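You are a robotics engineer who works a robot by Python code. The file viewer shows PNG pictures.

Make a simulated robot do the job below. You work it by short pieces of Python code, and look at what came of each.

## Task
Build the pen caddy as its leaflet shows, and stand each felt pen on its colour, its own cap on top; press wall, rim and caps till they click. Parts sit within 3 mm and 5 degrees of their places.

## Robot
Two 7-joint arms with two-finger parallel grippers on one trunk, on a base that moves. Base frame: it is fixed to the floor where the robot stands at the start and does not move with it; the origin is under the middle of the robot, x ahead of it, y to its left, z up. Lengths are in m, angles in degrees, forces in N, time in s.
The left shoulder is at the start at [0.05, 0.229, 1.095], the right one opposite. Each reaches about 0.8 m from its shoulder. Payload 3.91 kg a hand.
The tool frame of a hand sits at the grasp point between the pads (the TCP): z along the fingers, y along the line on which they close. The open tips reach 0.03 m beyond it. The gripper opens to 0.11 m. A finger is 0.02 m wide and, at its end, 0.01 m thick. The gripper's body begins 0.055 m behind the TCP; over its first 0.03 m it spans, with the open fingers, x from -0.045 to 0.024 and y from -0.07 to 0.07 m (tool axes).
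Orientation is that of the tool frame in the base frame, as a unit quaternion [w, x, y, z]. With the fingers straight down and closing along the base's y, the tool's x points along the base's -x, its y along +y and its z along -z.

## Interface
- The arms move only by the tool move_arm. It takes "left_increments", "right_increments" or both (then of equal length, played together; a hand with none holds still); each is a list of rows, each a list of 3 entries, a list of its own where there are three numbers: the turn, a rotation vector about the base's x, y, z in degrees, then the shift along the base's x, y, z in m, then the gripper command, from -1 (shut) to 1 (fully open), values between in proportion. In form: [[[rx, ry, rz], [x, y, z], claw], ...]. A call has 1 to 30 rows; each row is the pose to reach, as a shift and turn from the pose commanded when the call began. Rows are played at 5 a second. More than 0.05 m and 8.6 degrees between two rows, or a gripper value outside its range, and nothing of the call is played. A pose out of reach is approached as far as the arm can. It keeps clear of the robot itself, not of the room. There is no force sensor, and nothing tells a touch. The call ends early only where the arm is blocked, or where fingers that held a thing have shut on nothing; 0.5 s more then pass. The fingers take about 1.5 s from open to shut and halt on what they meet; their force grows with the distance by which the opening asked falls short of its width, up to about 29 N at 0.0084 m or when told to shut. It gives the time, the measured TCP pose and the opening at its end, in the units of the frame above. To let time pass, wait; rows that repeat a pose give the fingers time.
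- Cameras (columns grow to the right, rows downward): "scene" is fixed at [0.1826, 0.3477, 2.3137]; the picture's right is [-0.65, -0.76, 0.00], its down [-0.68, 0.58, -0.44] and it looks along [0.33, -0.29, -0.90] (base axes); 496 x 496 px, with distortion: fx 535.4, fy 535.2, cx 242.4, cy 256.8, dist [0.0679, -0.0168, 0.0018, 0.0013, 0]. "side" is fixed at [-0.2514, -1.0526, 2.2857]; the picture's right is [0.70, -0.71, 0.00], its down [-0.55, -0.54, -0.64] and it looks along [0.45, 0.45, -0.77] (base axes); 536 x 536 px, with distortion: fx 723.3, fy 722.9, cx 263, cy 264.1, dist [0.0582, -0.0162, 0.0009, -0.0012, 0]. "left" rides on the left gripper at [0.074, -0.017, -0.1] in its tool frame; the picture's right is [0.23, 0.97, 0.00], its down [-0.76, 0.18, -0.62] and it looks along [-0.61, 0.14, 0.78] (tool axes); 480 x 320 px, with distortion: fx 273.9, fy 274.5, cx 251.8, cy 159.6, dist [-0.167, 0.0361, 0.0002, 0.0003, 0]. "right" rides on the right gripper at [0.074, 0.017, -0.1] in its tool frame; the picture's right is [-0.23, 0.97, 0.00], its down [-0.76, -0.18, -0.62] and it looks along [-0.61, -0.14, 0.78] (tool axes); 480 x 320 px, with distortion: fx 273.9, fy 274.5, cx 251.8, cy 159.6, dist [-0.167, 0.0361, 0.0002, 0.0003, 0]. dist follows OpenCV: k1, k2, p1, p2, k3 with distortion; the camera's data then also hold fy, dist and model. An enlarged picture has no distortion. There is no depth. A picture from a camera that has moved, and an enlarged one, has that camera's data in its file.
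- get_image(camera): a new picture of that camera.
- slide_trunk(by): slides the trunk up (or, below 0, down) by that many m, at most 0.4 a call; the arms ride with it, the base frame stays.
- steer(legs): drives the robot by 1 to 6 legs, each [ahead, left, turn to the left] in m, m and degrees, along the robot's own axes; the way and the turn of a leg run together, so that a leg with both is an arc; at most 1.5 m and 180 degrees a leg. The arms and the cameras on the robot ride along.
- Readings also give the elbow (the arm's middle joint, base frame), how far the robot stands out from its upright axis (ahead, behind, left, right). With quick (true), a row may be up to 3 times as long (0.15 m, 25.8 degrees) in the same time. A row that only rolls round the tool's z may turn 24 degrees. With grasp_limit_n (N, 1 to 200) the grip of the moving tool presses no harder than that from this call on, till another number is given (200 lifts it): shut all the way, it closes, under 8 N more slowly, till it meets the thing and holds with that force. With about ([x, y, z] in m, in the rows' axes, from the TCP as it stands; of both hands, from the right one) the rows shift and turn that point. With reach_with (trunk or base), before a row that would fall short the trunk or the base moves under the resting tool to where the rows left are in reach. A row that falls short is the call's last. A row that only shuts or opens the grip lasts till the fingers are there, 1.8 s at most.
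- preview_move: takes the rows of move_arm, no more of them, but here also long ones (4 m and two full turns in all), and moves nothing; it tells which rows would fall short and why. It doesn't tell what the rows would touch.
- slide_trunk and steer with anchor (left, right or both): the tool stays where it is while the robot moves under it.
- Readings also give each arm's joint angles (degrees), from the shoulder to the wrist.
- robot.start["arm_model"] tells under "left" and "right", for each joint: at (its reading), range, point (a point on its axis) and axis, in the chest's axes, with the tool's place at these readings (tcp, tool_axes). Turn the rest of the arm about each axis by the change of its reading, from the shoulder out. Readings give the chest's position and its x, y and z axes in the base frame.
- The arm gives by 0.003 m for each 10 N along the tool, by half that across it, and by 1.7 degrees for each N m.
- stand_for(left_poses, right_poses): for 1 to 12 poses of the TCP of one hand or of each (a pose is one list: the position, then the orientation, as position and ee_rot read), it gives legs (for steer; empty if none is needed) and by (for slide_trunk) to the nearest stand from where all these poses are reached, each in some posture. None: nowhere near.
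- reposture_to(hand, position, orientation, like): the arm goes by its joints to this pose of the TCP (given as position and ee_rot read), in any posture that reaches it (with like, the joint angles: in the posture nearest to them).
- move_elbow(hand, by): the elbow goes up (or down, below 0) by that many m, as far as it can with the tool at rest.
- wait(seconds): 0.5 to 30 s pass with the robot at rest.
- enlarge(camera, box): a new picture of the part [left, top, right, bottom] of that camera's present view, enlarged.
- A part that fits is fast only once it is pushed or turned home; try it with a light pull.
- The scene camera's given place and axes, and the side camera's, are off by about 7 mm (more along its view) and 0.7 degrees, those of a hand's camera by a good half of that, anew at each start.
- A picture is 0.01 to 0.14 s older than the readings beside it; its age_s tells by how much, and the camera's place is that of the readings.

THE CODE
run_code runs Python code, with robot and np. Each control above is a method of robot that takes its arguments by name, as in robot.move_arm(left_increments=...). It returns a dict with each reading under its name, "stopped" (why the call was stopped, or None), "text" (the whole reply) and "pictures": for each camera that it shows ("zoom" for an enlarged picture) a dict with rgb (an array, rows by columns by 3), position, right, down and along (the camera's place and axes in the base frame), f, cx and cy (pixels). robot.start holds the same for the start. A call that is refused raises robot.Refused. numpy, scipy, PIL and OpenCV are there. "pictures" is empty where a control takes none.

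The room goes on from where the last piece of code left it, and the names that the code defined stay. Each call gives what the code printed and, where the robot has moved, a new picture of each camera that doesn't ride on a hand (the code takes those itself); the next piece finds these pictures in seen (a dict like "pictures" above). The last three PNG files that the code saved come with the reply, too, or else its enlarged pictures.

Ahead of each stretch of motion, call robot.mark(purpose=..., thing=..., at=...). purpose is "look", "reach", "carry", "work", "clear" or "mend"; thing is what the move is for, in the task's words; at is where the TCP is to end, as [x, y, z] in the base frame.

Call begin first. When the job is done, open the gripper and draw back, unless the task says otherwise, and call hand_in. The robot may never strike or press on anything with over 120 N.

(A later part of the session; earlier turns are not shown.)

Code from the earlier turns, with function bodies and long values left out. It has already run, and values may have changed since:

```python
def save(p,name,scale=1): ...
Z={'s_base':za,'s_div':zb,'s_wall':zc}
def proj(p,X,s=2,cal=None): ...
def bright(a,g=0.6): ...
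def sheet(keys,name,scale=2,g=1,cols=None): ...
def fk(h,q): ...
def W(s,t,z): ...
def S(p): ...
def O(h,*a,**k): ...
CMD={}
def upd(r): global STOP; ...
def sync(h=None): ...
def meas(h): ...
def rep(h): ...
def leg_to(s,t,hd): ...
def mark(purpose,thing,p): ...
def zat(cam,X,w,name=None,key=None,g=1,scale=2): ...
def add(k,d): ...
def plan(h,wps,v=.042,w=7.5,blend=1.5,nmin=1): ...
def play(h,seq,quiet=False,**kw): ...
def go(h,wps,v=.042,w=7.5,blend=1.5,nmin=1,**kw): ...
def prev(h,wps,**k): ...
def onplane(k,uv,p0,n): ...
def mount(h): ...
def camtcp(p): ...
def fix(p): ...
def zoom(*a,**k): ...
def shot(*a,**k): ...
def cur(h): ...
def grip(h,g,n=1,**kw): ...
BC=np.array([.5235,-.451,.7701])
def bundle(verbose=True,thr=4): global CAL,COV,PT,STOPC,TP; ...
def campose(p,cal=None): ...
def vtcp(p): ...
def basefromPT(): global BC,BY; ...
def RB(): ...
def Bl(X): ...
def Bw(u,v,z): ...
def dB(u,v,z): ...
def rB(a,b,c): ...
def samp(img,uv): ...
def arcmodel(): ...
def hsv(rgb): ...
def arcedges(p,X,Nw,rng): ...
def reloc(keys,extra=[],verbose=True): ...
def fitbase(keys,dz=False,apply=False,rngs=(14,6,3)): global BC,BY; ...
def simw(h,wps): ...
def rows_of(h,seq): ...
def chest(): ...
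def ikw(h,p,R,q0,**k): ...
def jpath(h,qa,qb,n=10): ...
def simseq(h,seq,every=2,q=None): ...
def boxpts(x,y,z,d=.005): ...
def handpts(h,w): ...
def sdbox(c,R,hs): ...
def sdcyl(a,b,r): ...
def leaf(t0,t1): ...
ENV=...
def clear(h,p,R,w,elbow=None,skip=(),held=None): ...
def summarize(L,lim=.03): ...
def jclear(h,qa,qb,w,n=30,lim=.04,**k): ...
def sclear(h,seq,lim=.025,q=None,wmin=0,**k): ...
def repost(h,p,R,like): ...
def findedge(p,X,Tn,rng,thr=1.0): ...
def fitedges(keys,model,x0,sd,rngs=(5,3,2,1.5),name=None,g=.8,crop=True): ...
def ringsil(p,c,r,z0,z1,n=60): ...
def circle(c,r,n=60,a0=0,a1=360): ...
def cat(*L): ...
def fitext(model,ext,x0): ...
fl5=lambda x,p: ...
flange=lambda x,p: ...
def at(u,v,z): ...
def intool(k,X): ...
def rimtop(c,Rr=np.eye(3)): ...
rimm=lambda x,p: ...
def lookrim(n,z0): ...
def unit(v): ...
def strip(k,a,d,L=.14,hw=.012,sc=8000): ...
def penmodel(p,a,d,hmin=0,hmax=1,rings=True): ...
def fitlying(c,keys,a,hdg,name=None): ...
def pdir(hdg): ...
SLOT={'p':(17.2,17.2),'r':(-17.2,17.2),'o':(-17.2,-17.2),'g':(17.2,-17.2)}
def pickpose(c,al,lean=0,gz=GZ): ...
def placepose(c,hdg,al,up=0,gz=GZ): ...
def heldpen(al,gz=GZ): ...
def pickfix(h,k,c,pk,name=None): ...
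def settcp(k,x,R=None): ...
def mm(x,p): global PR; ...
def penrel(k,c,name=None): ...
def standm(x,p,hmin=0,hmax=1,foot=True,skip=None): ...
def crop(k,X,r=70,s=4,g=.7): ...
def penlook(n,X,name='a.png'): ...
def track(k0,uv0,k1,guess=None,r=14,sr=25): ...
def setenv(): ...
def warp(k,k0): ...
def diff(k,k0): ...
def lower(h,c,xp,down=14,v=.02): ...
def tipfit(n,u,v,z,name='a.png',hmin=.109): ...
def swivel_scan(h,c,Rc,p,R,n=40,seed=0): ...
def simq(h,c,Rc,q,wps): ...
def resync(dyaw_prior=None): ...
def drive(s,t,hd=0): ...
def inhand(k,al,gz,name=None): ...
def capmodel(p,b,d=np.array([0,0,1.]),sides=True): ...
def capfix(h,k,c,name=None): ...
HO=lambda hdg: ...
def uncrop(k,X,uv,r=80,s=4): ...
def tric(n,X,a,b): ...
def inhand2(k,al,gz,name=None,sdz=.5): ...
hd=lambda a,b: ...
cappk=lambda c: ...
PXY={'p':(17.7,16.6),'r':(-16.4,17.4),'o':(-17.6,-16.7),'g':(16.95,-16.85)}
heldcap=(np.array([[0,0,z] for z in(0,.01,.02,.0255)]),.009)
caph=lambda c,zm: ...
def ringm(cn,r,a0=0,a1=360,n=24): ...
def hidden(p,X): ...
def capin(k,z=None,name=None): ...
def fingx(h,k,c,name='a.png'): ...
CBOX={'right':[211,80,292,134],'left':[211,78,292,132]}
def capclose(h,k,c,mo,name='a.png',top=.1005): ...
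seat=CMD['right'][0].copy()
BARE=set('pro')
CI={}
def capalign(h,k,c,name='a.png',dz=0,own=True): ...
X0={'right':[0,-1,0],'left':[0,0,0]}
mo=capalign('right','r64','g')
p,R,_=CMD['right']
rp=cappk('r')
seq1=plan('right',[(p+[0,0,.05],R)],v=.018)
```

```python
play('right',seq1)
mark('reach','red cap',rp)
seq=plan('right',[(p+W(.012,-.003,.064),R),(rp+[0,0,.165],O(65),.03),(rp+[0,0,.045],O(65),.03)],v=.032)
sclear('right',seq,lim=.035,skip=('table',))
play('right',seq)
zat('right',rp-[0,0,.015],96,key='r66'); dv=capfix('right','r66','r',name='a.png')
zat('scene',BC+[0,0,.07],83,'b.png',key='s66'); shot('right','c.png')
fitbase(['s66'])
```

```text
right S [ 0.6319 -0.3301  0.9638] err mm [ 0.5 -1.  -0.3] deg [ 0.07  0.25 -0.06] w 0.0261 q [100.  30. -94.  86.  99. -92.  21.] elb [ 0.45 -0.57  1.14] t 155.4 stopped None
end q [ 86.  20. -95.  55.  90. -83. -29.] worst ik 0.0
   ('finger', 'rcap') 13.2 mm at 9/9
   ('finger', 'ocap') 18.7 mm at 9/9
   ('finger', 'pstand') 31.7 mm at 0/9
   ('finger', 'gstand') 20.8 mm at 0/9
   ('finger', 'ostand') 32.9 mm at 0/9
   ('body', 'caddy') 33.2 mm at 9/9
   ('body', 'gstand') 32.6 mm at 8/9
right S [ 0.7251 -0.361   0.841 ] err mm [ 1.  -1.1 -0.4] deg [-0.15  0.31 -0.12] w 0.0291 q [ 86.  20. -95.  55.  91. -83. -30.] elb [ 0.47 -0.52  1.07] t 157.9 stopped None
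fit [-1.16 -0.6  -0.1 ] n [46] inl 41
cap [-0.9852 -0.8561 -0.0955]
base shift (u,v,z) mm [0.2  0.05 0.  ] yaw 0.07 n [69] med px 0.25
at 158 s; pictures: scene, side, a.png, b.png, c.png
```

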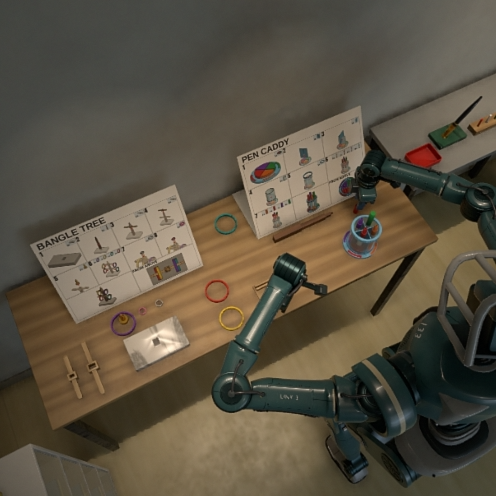

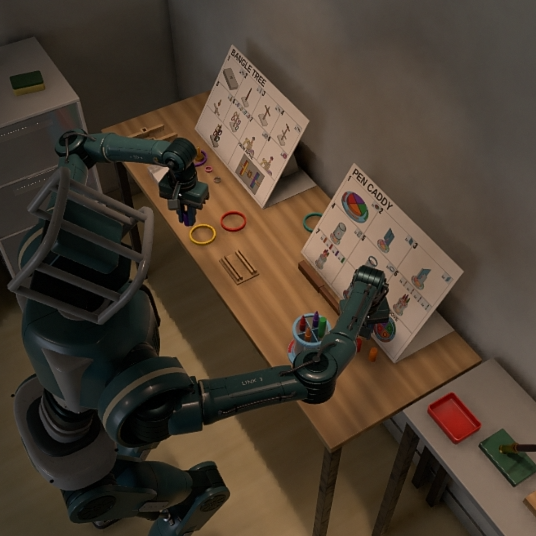

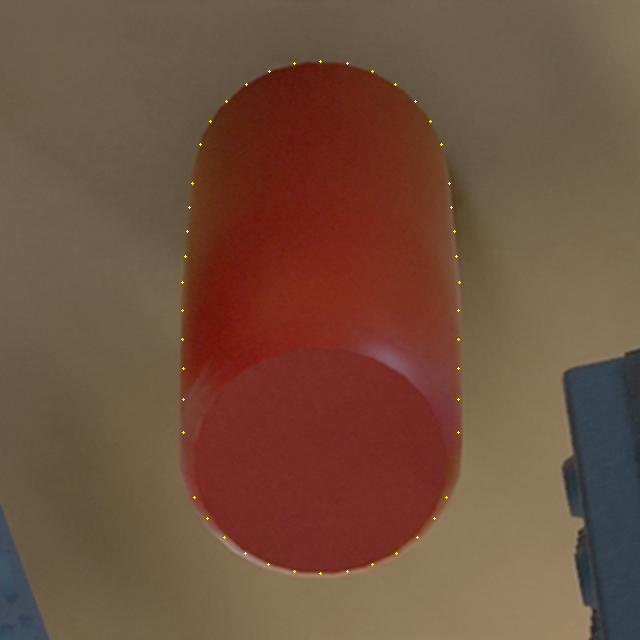

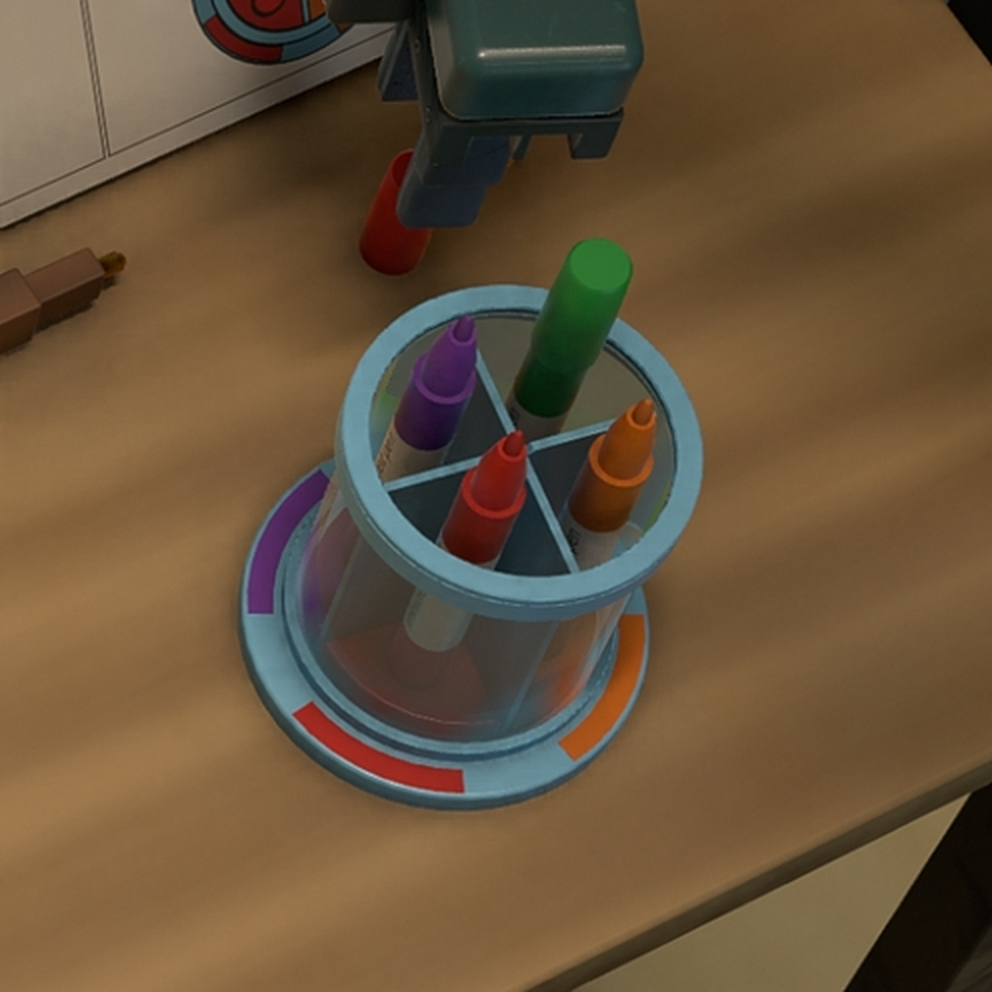

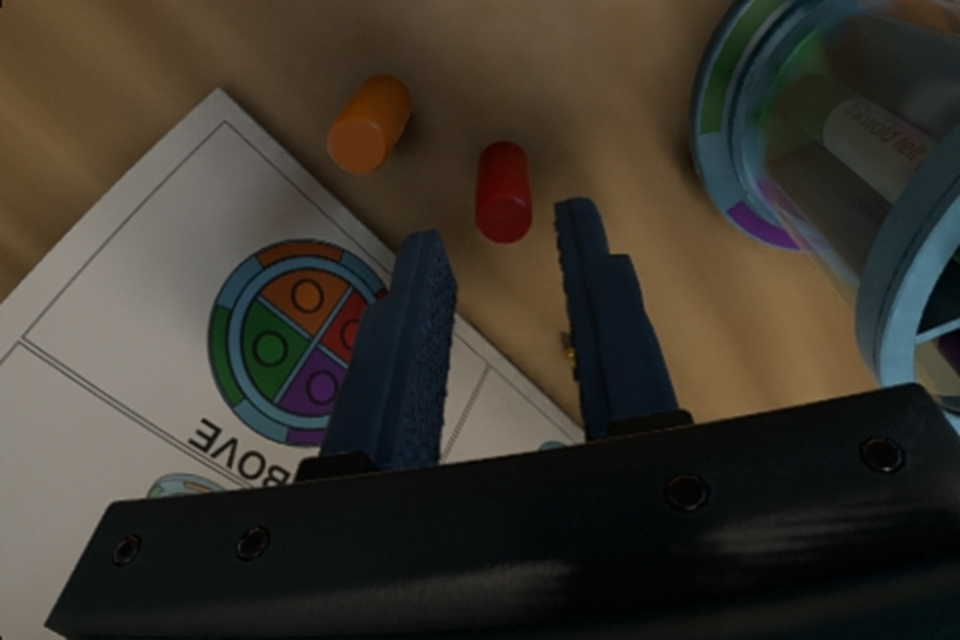

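```python
pf=shot('right'); xt,Rt=vtcp(pf)
for y in (.04,.05,.06,.07): print(y,proj(pf,xt+Rt@[.024,y,-.055]))
print('rim nearest along tool y',((Bw(0,0,97)-xt)@Rt*1000).round(1))
go('right',[(rp+dv,O(65),.029)],v=.02)
grip('right',0,grasp_limit_n=25)
zoom('right',[180,70,315,160],key='r67')
sheet(['r58','r67'],'a.png',g=.6,scale=1,cols=2)
CI['r']=capin('r67')
ENV.pop('rcap',None)
p0=CMD['right'][0]
seq=plan('right',[(p0+[0,0,.14],O(65),0),(p0+W(-.012,.006,.195),O(58)),(caph('r',190),O(35)),(caph('r',155)+dB(-.1,-1.1,0),)],v=.036)
sclear('right',seq,lim=.035,held=heldcap,wmin=.017,skip=('table',))
```

```text
0.04 [789.4681 379.2197]
0.05 [870.9885 363.0703]
0.06 [948.3722 346.9862]
0.07 [1022.4833  331.3283]
rim nearest along tool y [ -1.8 118.4 -25.3]
right S [ 0.7219 -0.3616  0.7956] err mm [-1.2 -0.3 -0.7] deg [-0.15  0.31 -0.07] w 0.0291 q [ 82.  19. -98.  52.  90. -78. -31.] elb [ 0.47 -0.51  1.05] t 159.2 stopped None
right S [ 0.7219 -0.3615  0.7958] err mm [-1.1 -0.2 -0.5] deg [-0.15  0.31 -0.07] w 0.0168 q [ 82.  19. -98.  52.  90. -78. -31.] elb [ 0.47 -0.51  1.05] t 160.2 stopped None
fit [-0.43 -0.09 34.2 ] n [10] inl 10
end q [100.  27. -94.  91.  99. -90.  29.] worst ik 0.0
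   ('finger', 'leaf1') 33.0 mm at 0/11
   ('finger', 'ocap') 13.4 mm at 0/11
   ('finger', 'pstand') 22.4 mm at 11/11
   ('finger', 'rstand') 21.2 mm at 11/11
   ('finger', 'gstand') 22.8 mm at 11/11
   ('finger', 'ostand') 22.4 mm at 11/11
   ('body', 'caddy') 15.8 mm at 0/11
   ('body', 'gstand') 32.2 mm at 0/11
   ('held', 'ocap') 27.0 mm at 0/11
   ('held', 'pstand') 26.0 mm at 11/11
   ('held', 'rstand') 14.7 mm at 11/11
   ('held', 'gstand') 31.3 mm at 11/11
   ('held', 'ostand') 25.8 mm at 11/11
at 160 s; pictures: scene, side, a.png
```

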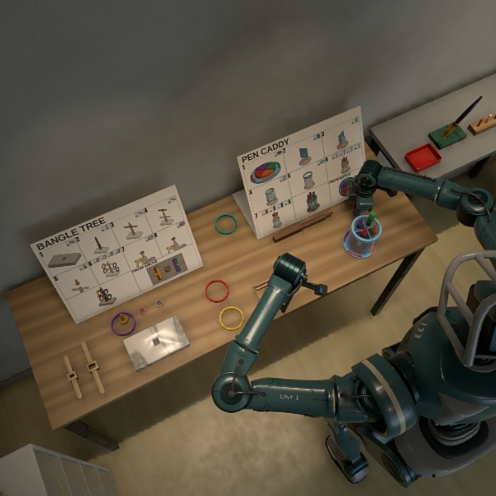

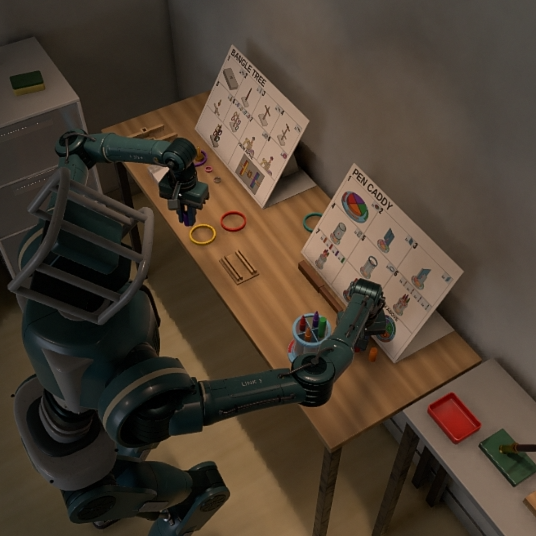

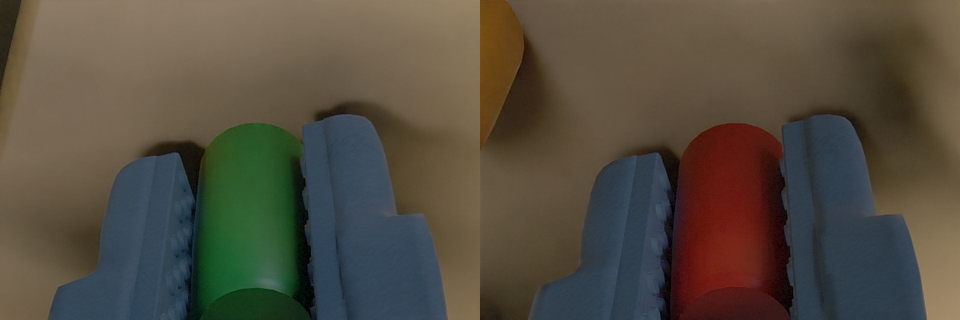

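```python
mark('carry','red cap',caph('r',110.2))
seq=plan('right',[(p0+[0,0,.14],O(65),0),(p0+W(-.012,.006,.195),O(58)),(caph('r',190)+dB(-.1,-1.1,0),O(35)),(caph('r',152)+dB(-.1,-1.1,0),)],v=.034)
play('right',seq)
zoom('right',[125,0,320,130],key='r68'); mo=capalign('right','r68','r')
off=capclose('right','r68c','r',mo,name='b.png')
zat('scene',BC+[0,0,.07],83,key='s68'); fingx('right','s68','r','c.png'); fitbase(['s68'])
```

```text
right S [ 0.6056 -0.2898  0.9552] err mm [ 1.2 -0.8 -1.3] deg [ 0.    0.   -0.06] w 0.0168 q [100.  26. -94.  90.  99. -90.  29.] elb [ 0.46 -0.55  1.14] t 163.3 stopped None
fit [-0.69 -2.79  0.5 ] n [65] inl 59
mouth in caddy frame [-15.44  19.27 151.5 ] mouth minus pen (tool x,y) [-2.    0.64] tool z [ 0.0001 -0.0019 -1.    ]
fit [-0.48 -0.03 34.2 ] n [10] inl 10
fit [0.15 0.11] n [10] inl 9
mouth minus pen (tool x,y) [-2.15  0.52]
fit [-1.53  9.86] n [8] inl 7
fit [-0.14] n [14] inl 11
finger centre minus pen along tool x -0.54 tool x in caddy [-0.7  -0.71  0.  ]
base shift (u,v,z) mm [0.19 0.03 0.  ] yaw 0.08 n [69] med px 0.25
at 163 s; pictures: scene, side, a.png, b.png, c.png
```

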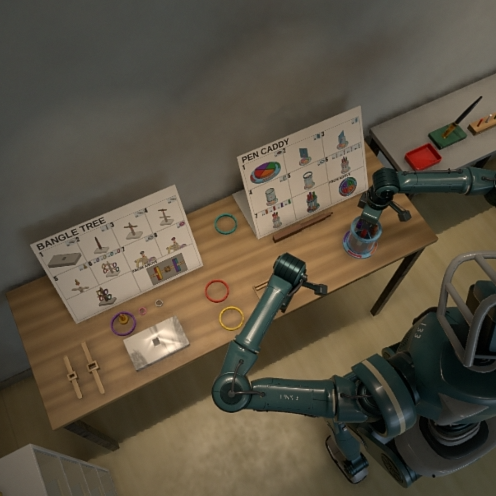

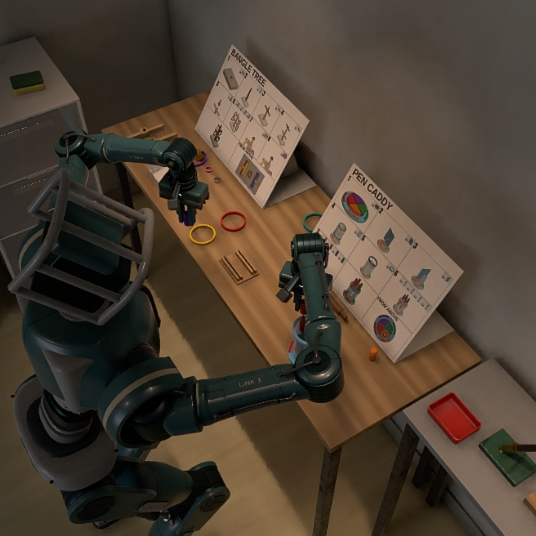

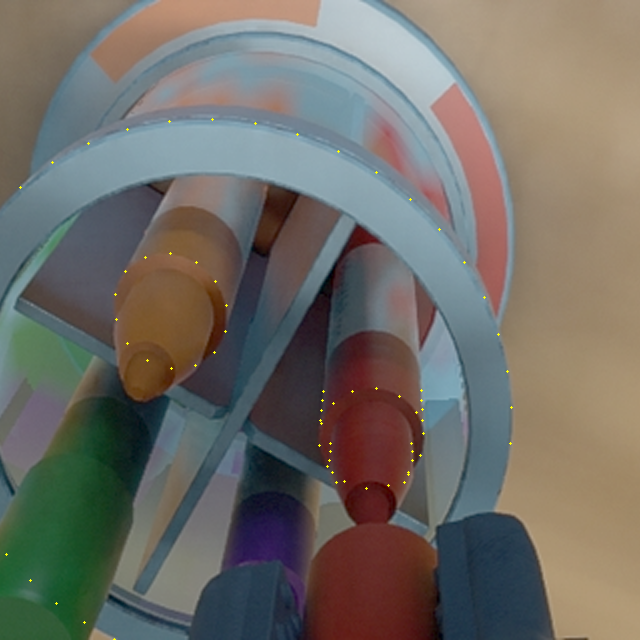

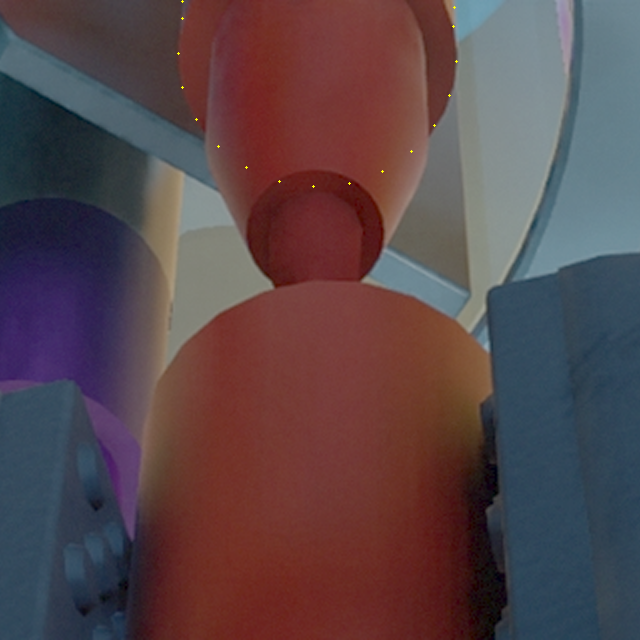

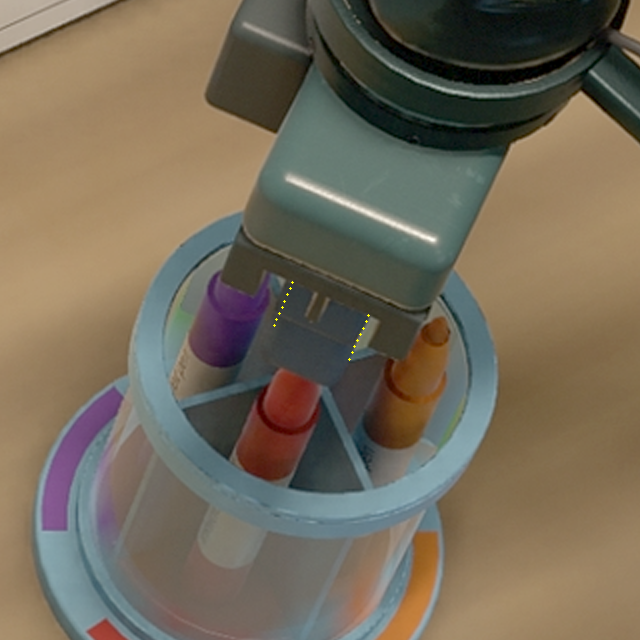

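```python
p,R,_=CMD['right']
cor=(R[:,0]*2.0-R[:,1]*.6)/1000
go('right',[(p+cor+[0,0,-.009],R),(p+cor+[0,0,-.025],R)],v=.012,blend=.6)
X0['right']=[-.3,-2.2,0]
zoom('right',[125,0,320,130],key='r69'); mo=capalign('right','r69','r')
off=capclose('right','r69c','r',mo,name='b.png')
```

```text
right S [ 0.6038 -0.2918  0.9305] err mm [ 0.7 -1.1 -1. ] deg [ 0.02 -0.11  0.05] w 0.0168 q [ 98.  27. -95.  92.  97. -88.  29.] elb [ 0.46 -0.55  1.13] t 164.6 stopped None
fit [-0.82 -0.76  0.21] n [45] inl 42
mouth in caddy frame [-16.3   15.43 126.79] mouth minus pen (tool x,y) [ 1.32 -1.46] tool z [-0.     -0.0008 -1.    ]
fit [-0.47 -0.04 34.2 ] n [7] inl 7
fit [0.03 0.06] n [18] inl 17
mouth minus pen (tool x,y) [ 1.3  -1.52]
at 165 s; pictures: scene, side, a.png, b.png
```

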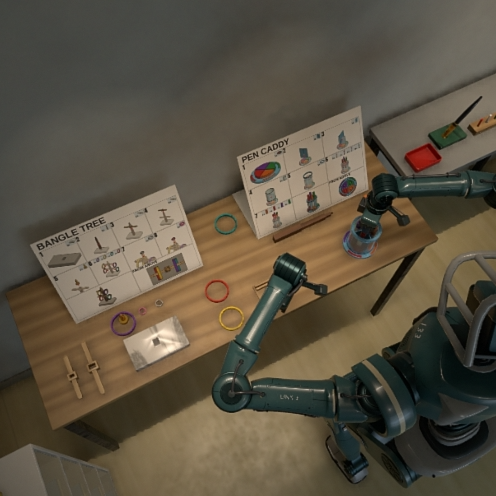

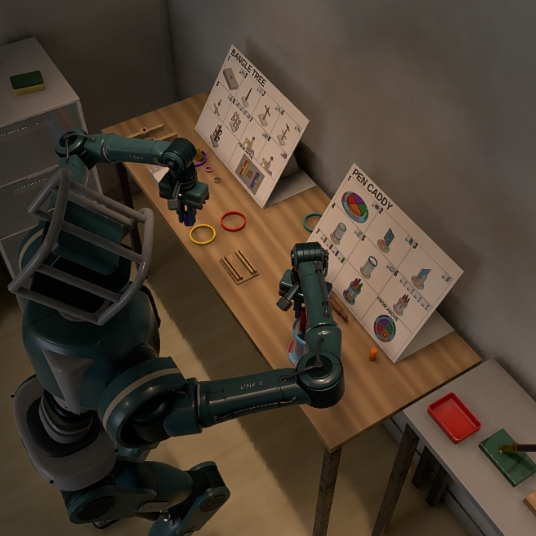

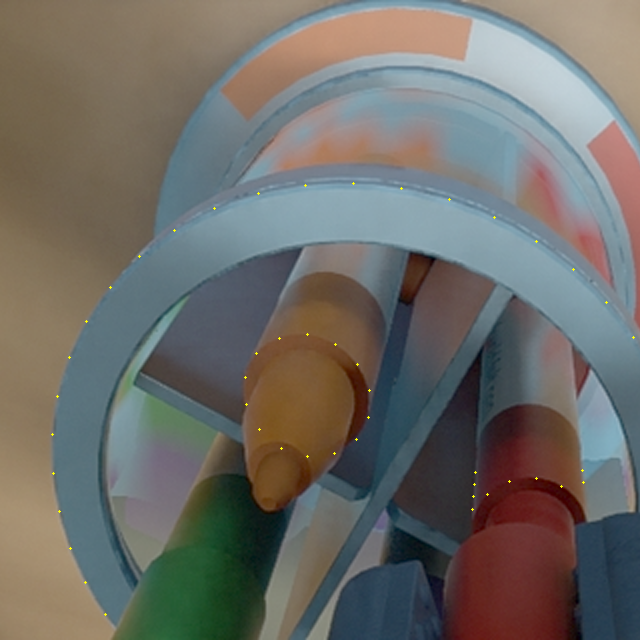

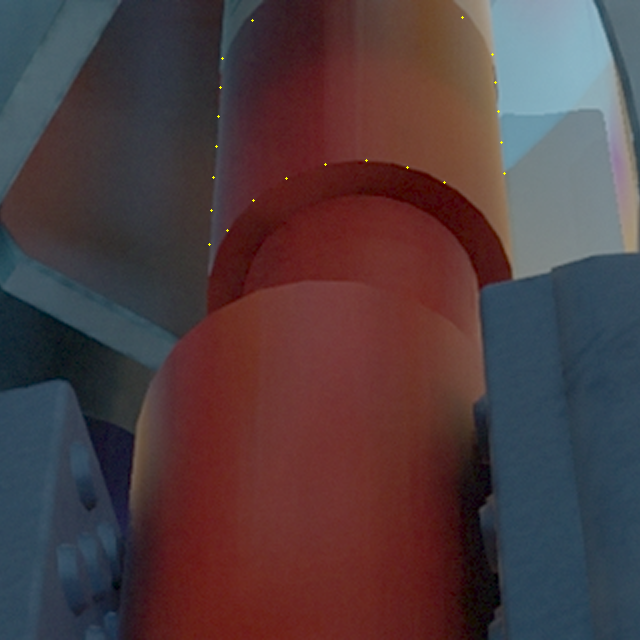

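```python
p,R,_=CMD['right']
cor=dB(0,1.4,0); dz=(mo[2]-110.7)/1000
go('right',[(p+cor+[0,0,-.002],R),(p+cor+[0,0,-dz],R)],v=.005,blend=.5)
seat=CMD['right'][0]-[0,0,.0005]
X0['right']=[-.6,-1.4,0]; BARE=set('po')
zoom('right',[125,0,320,130],key='r70'); mo=capalign('right','r70','r')
zoom('right',CBOX['right'],key='r70c'); sheet(['r61c','r70c'],'b.png',g=.55,scale=1,cols=2)
```

```text
right S [ 0.6038 -0.2904  0.9161] err mm [ 0.4 -1.   0.7] deg [0.   0.   0.05] w 0.0168 q [ 96.  27. -96.  92.  95. -87.  30.] elb [ 0.46 -0.55  1.12] t 166.1 stopped None
fit [ 0.07 -0.87 -0.68] n [31] inl 29
mouth in caddy frame [-17.2   16.97 111.59] mouth minus pen (tool x,y) [0.87 0.27] tool z [-0.0002 -0.     -1.    ]
at 166 s; pictures: scene, side, a.png, b.png
```

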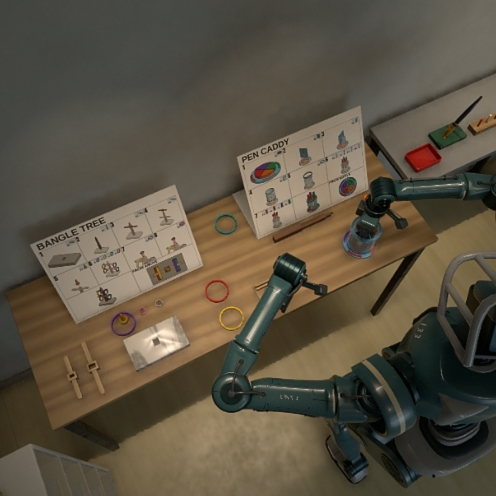

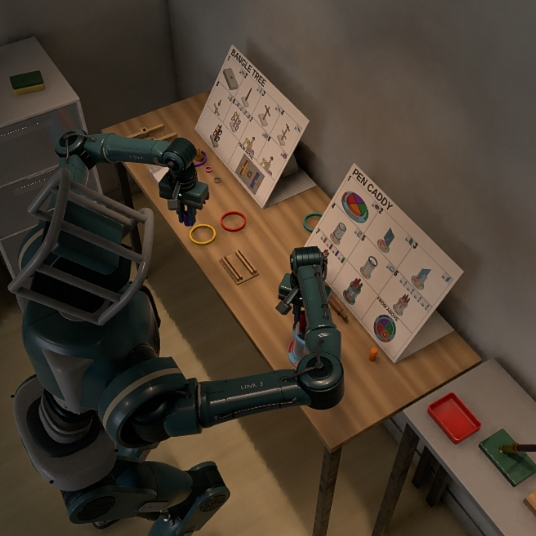

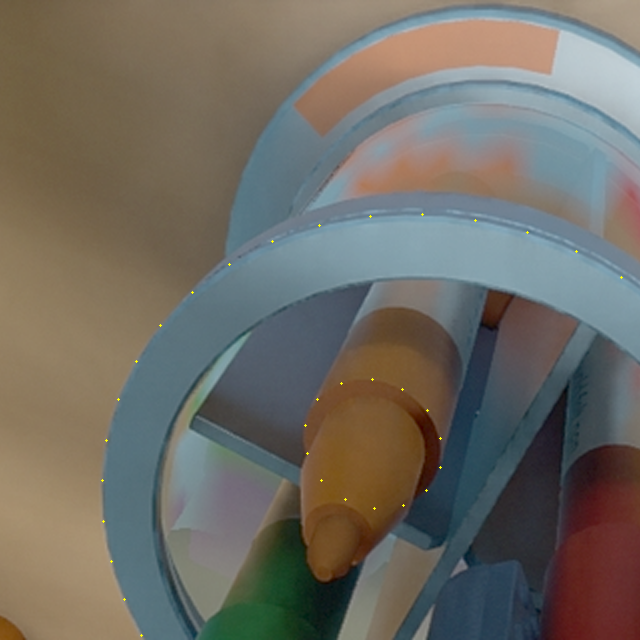

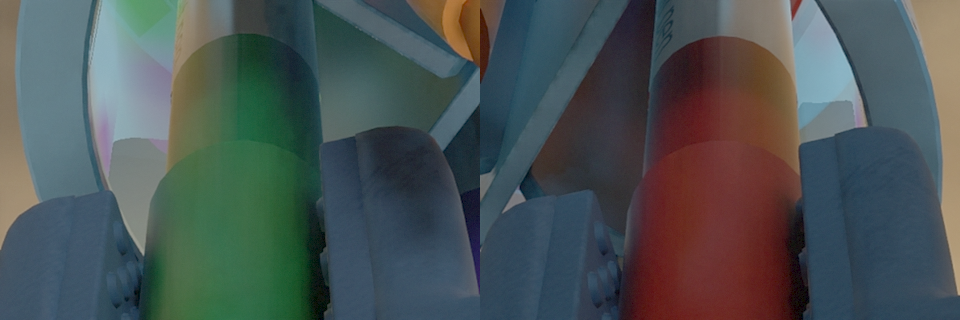

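```python
seat=seat+dB(.5,.1,-.4)
mark('work','press the red cap till it clicks',seat-[0,0,.007])
go('right',[(seat,R),(seat+dB(0,0,-7),R)],v=.003,blend=.4)
zoom('right',CBOX['right'],key='r71c')
mark('work','light pull on the red cap',seat+[0,0,.004])
go('right',[(seat+dB(0,0,3.5),R)],v=.005)
zoom('right',[125,0,320,130],key='r72'); mo=capalign('right','r72','r')
zoom('right',CBOX['right'],key='r72c'); sheet(['r70c','r71c','r72c'],'b.png',g=.55,scale=1,cols=2)
zat('scene',BC+[0,0,.07],83,'c.png',key='s72'); fitbase(['s72'])
```

```text
right S [ 0.6042 -0.2902  0.9138] err mm [ 0.4 -0.8  6.3] deg [-0.07 -0.25  0.05] w 0.0168 q [ 96.  27. -96.  92.  95. -87.  30.] elb [ 0.46 -0.55  1.12] t 167.3 stopped None
right S [ 0.6021 -0.2907  0.9183] err mm [-1.8 -0.8  0.3] deg [-0.04  0.23  0.05] w 0.0168 q [ 96.  27. -96.  92.  95. -87.  30.] elb [ 0.46 -0.55  1.12] t 168.4 stopped None
fit [ 0.79 -0.2   0.08] n [37] inl 33
mouth in caddy frame [-17.38  16.39 113.43] mouth minus pen (tool x,y) [ 1.41 -0.02] tool z [ 0.0008 -0.0003 -1.    ]
base shift (u,v,z) mm [0.2  0.03 0.  ] yaw 0.06 n [69] med px 0.245
at 168 s; pictures: scene, side, a.png, b.png, c.png
```

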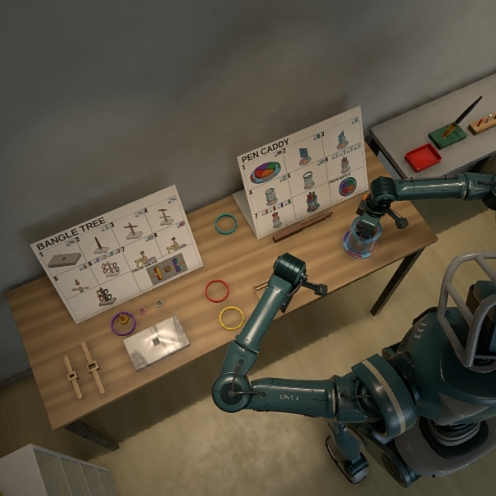

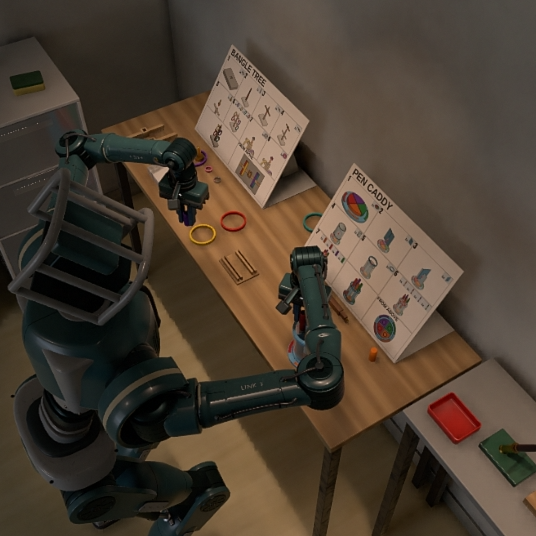

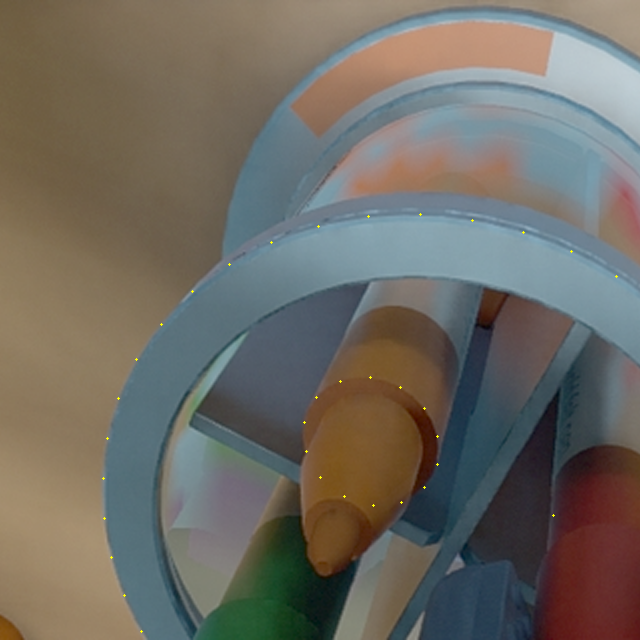

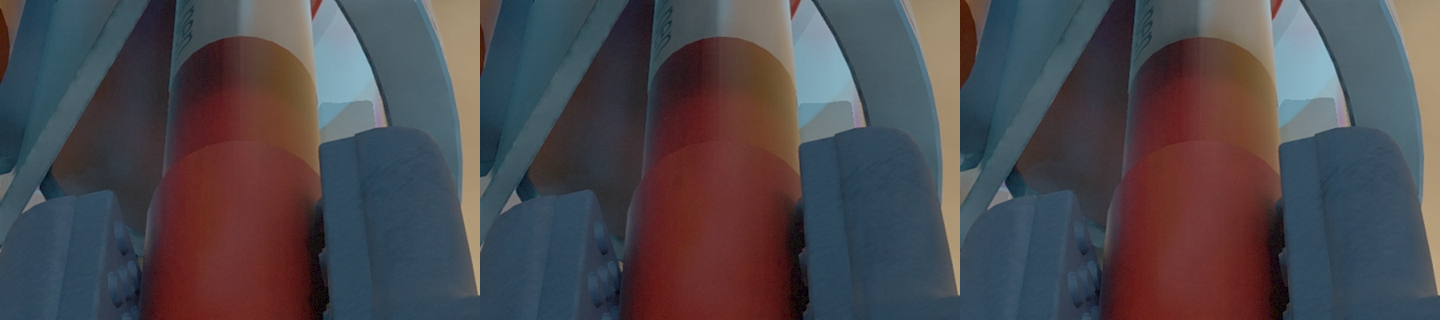

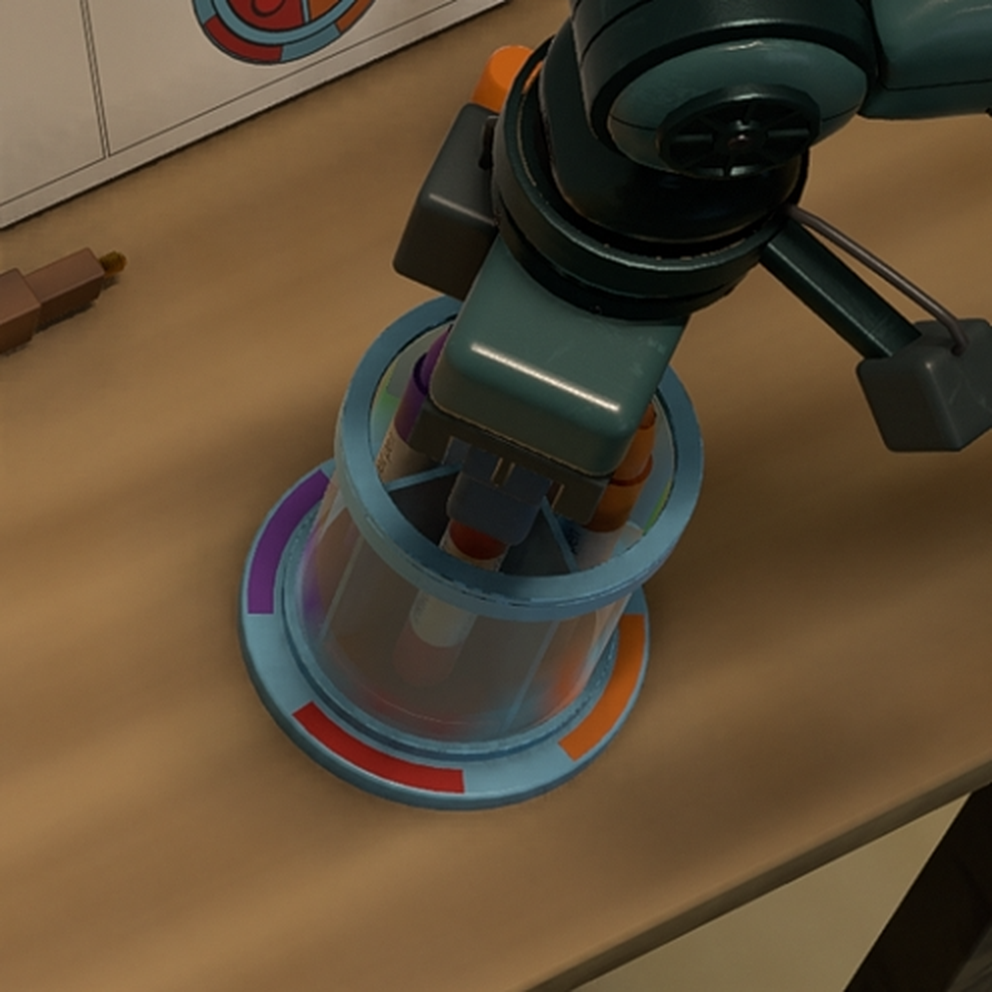

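```python
def bandfit(k,c,name=None):
    return fitedges([k],lambda x,p: penmodel(p,Bw(*PXY[c],9.7+x[1])+x[0]/1000*O(35)[:,0],np.array([0,0,1.]),.02,.08),[0,0],[2,4],rngs=(4,3,2,1.5),name=name)
bandfit('s66','r'); bandfit('s68','r'); bandfit('s72','r')
save(np.concatenate([bright(crop(k,Bw(*PXY['r'],60),r=55),.7) for k in('s68','s72')],1),'a.png')
```

```text
fit [-0.21  0.29] n [32] inl 28
fit [-0.25  0.22] n [36] inl 32
fit [0.73 3.92] n [31] inl 23
at 168 s; pictures: a.png
```

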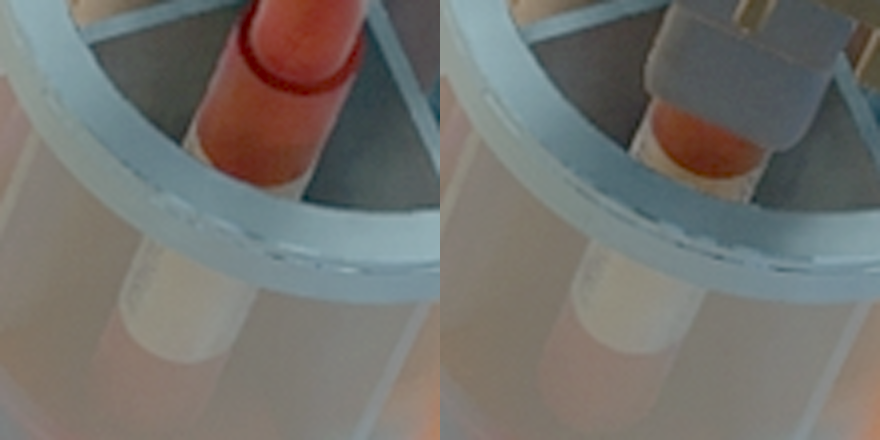

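```python
mark('carry','red felt pen with its cap',seat)
go('right',[(seat+dB(-.1,.3,-.7),R)],v=.004)
zoom('right',CBOX['right'],key='r73c'); zoom('right',[125,0,320,130],key='r73'); mo=capalign('right','r73','r')
zat('scene',BC+[0,0,.07],83,key='s73'); b=bandfit('s73','r')
if b[1]<.9 and np.linalg.norm(mo[:2]-SLOT['r'])<1.6:
    mark('clear','red cap',seat+[0,0,.05])
    grip('right',.026)
    zoom('right',CBOX['right'],key='r74c'); sheet(['r73c','r74c'],'b.png',g=.55,scale=1,cols=2)
    zoom('right',[120,30,345,200],'c.png',key='r74',g=.6)
```

```text
right S [ 0.6036 -0.2908  0.9151] err mm [-0.4 -1.5  1.3] deg [-0.04  0.23  0.05] w 0.0168 q [ 96.  27. -96.  92.  95. -87.  30.] elb [ 0.45 -0.55  1.12] t 169.4 stopped None
fit [ 0.4  -0.06 -1.41] n [32] inl 31
mouth in caddy frame [-17.15  16.55 110.72] mouth minus pen (tool x,y) [ 1.14 -0.06] tool z [-0.0008 -0.0003 -1.    ]
fit [0.47 0.83] n [31] inl 21
right S [ 0.6031 -0.2905  0.915 ] err mm [-0.8 -1.1  1.2] deg [-0.04  0.23  0.05] w 0.0261 q [ 96.  27. -96.  92.  95. -87.  30.] elb [ 0.45 -0.55  1.12] t 170.0 stopped None
at 170 s; pictures: scene, side, a.png, b.png, c.png
```

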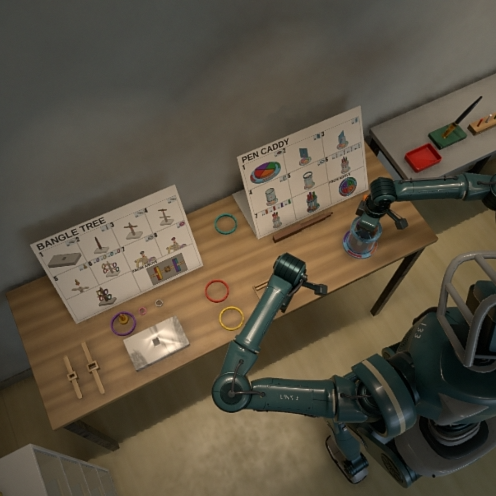

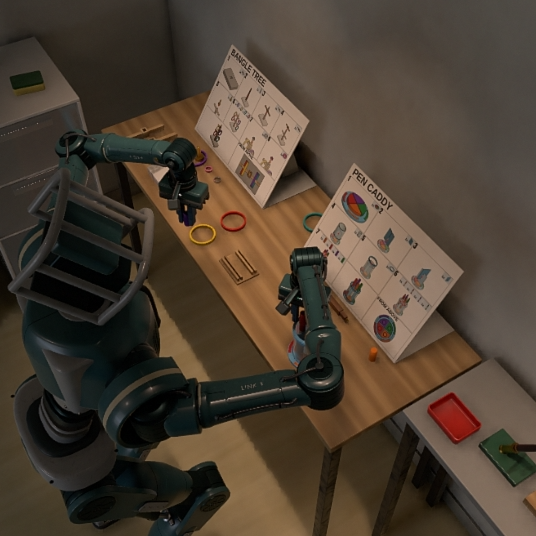

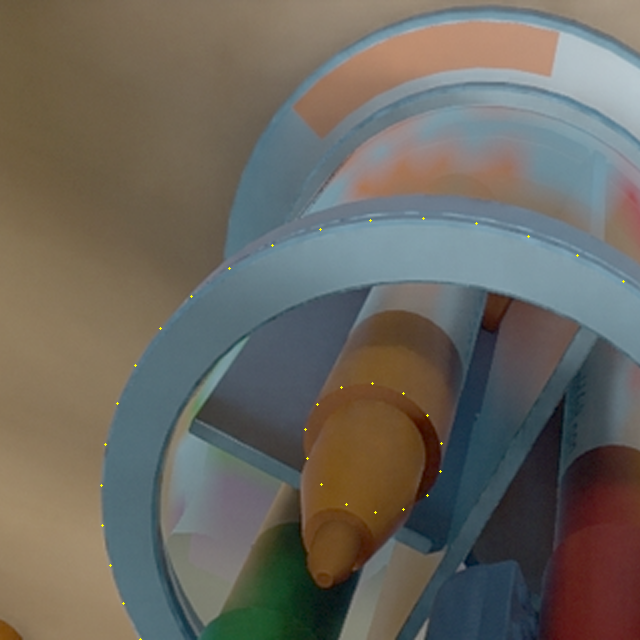

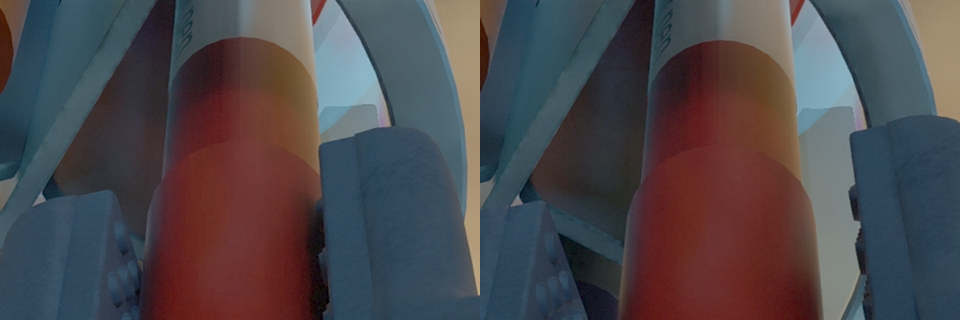

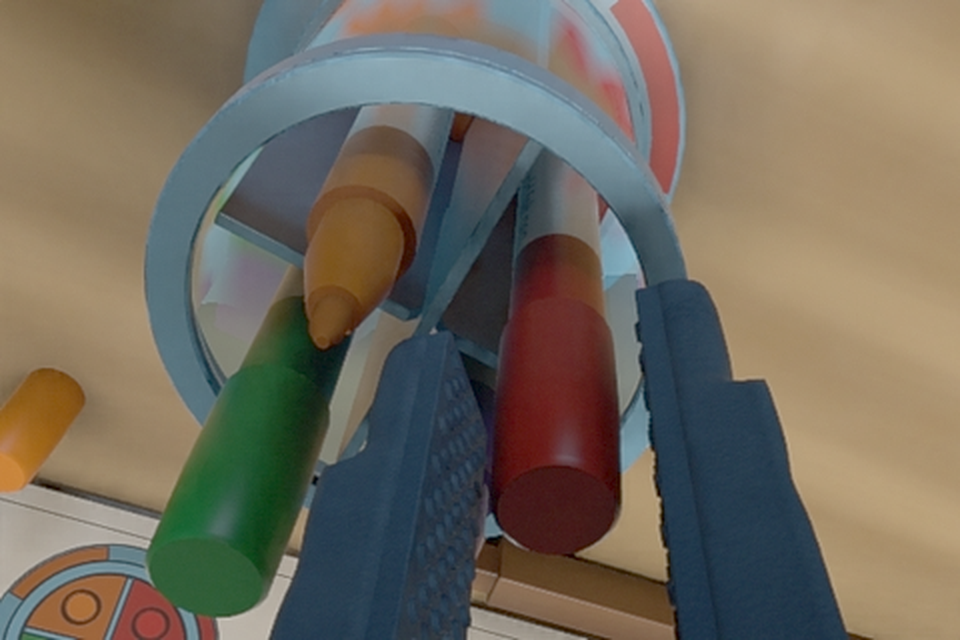

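```python
ENV['rstand']=sdcyl(Bw(*PXY['r'],90),Bw(*PXY['r'],150.5),.009)
p,R,_=CMD['right']
op=cappk('o')
play('right',plan('right',[(p+[0,0,.052],R)],v=.018))
mark('reach','orange cap',op)
seq=plan('right',[(p+W(.012,-.008,.07),R),(op+[0,0,.17],O(35),.03),(op+[0,0,.045],O(35),.03)],v=.036)
q=sclear('right',seq+[(op,O(35),.029)],lim=.035,skip=('table','ocap'))
worst=min(min(clear('right',a,b,g,skip=('table','ocap')).values()) for a,b,g in seq); print(worst)
if worst>.015:
    play('right',seq)
    zat('right',op-[0,0,.015],96,key='r75'); dv=capfix('right','r75','o',name='a.png')
    penlook(75,Bw(0,0,125),'b.png'); shot('right','c.png')
    fitbase(['s75'])
```

```text
right S [ 0.6033 -0.2896  0.9661] err mm [-0.4 -0.3  0.3] deg [-0.04  0.23  0.05] w 0.0261 q [101.  27. -93.  91.  99. -92.  29.] elb [ 0.45 -0.55  1.14] t 171.4 stopped None
end q [ 81.  20. -94.  46.  89. -79.  -9.] worst ik 0.0
   ('finger', 'leaf1') 12.8 mm at 11/11
   ('finger', 'pstand') 34.1 mm at 0/11
   ('finger', 'rstand') 23.2 mm at 0/11
   ('finger', 'gstand') 25.7 mm at 0/11
   ('finger', 'ostand') 34.6 mm at 0/11
   ('body', 'leaf1') 29.4 mm at 11/11
0.023243930227772158
right S [ 0.7392 -0.4026  0.8424] err mm [-0.8  0.   1. ] deg [0.07 0.25 0.05] w 0.0289 q [ 86.  22. -95.  49.  92. -82.  -7.] elb [ 0.47 -0.52  1.07] t 174.0 stopped None
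fit [-0.93 -0.68  0.23] n [44] inl 36
cap [-0.7404 -0.8835  0.2271]
base shift (u,v,z) mm [0.24 0.04 0.  ] yaw 0.1 n [70] med px 0.24
at 174 s; pictures: scene, side, a.png, b.png, c.png
```

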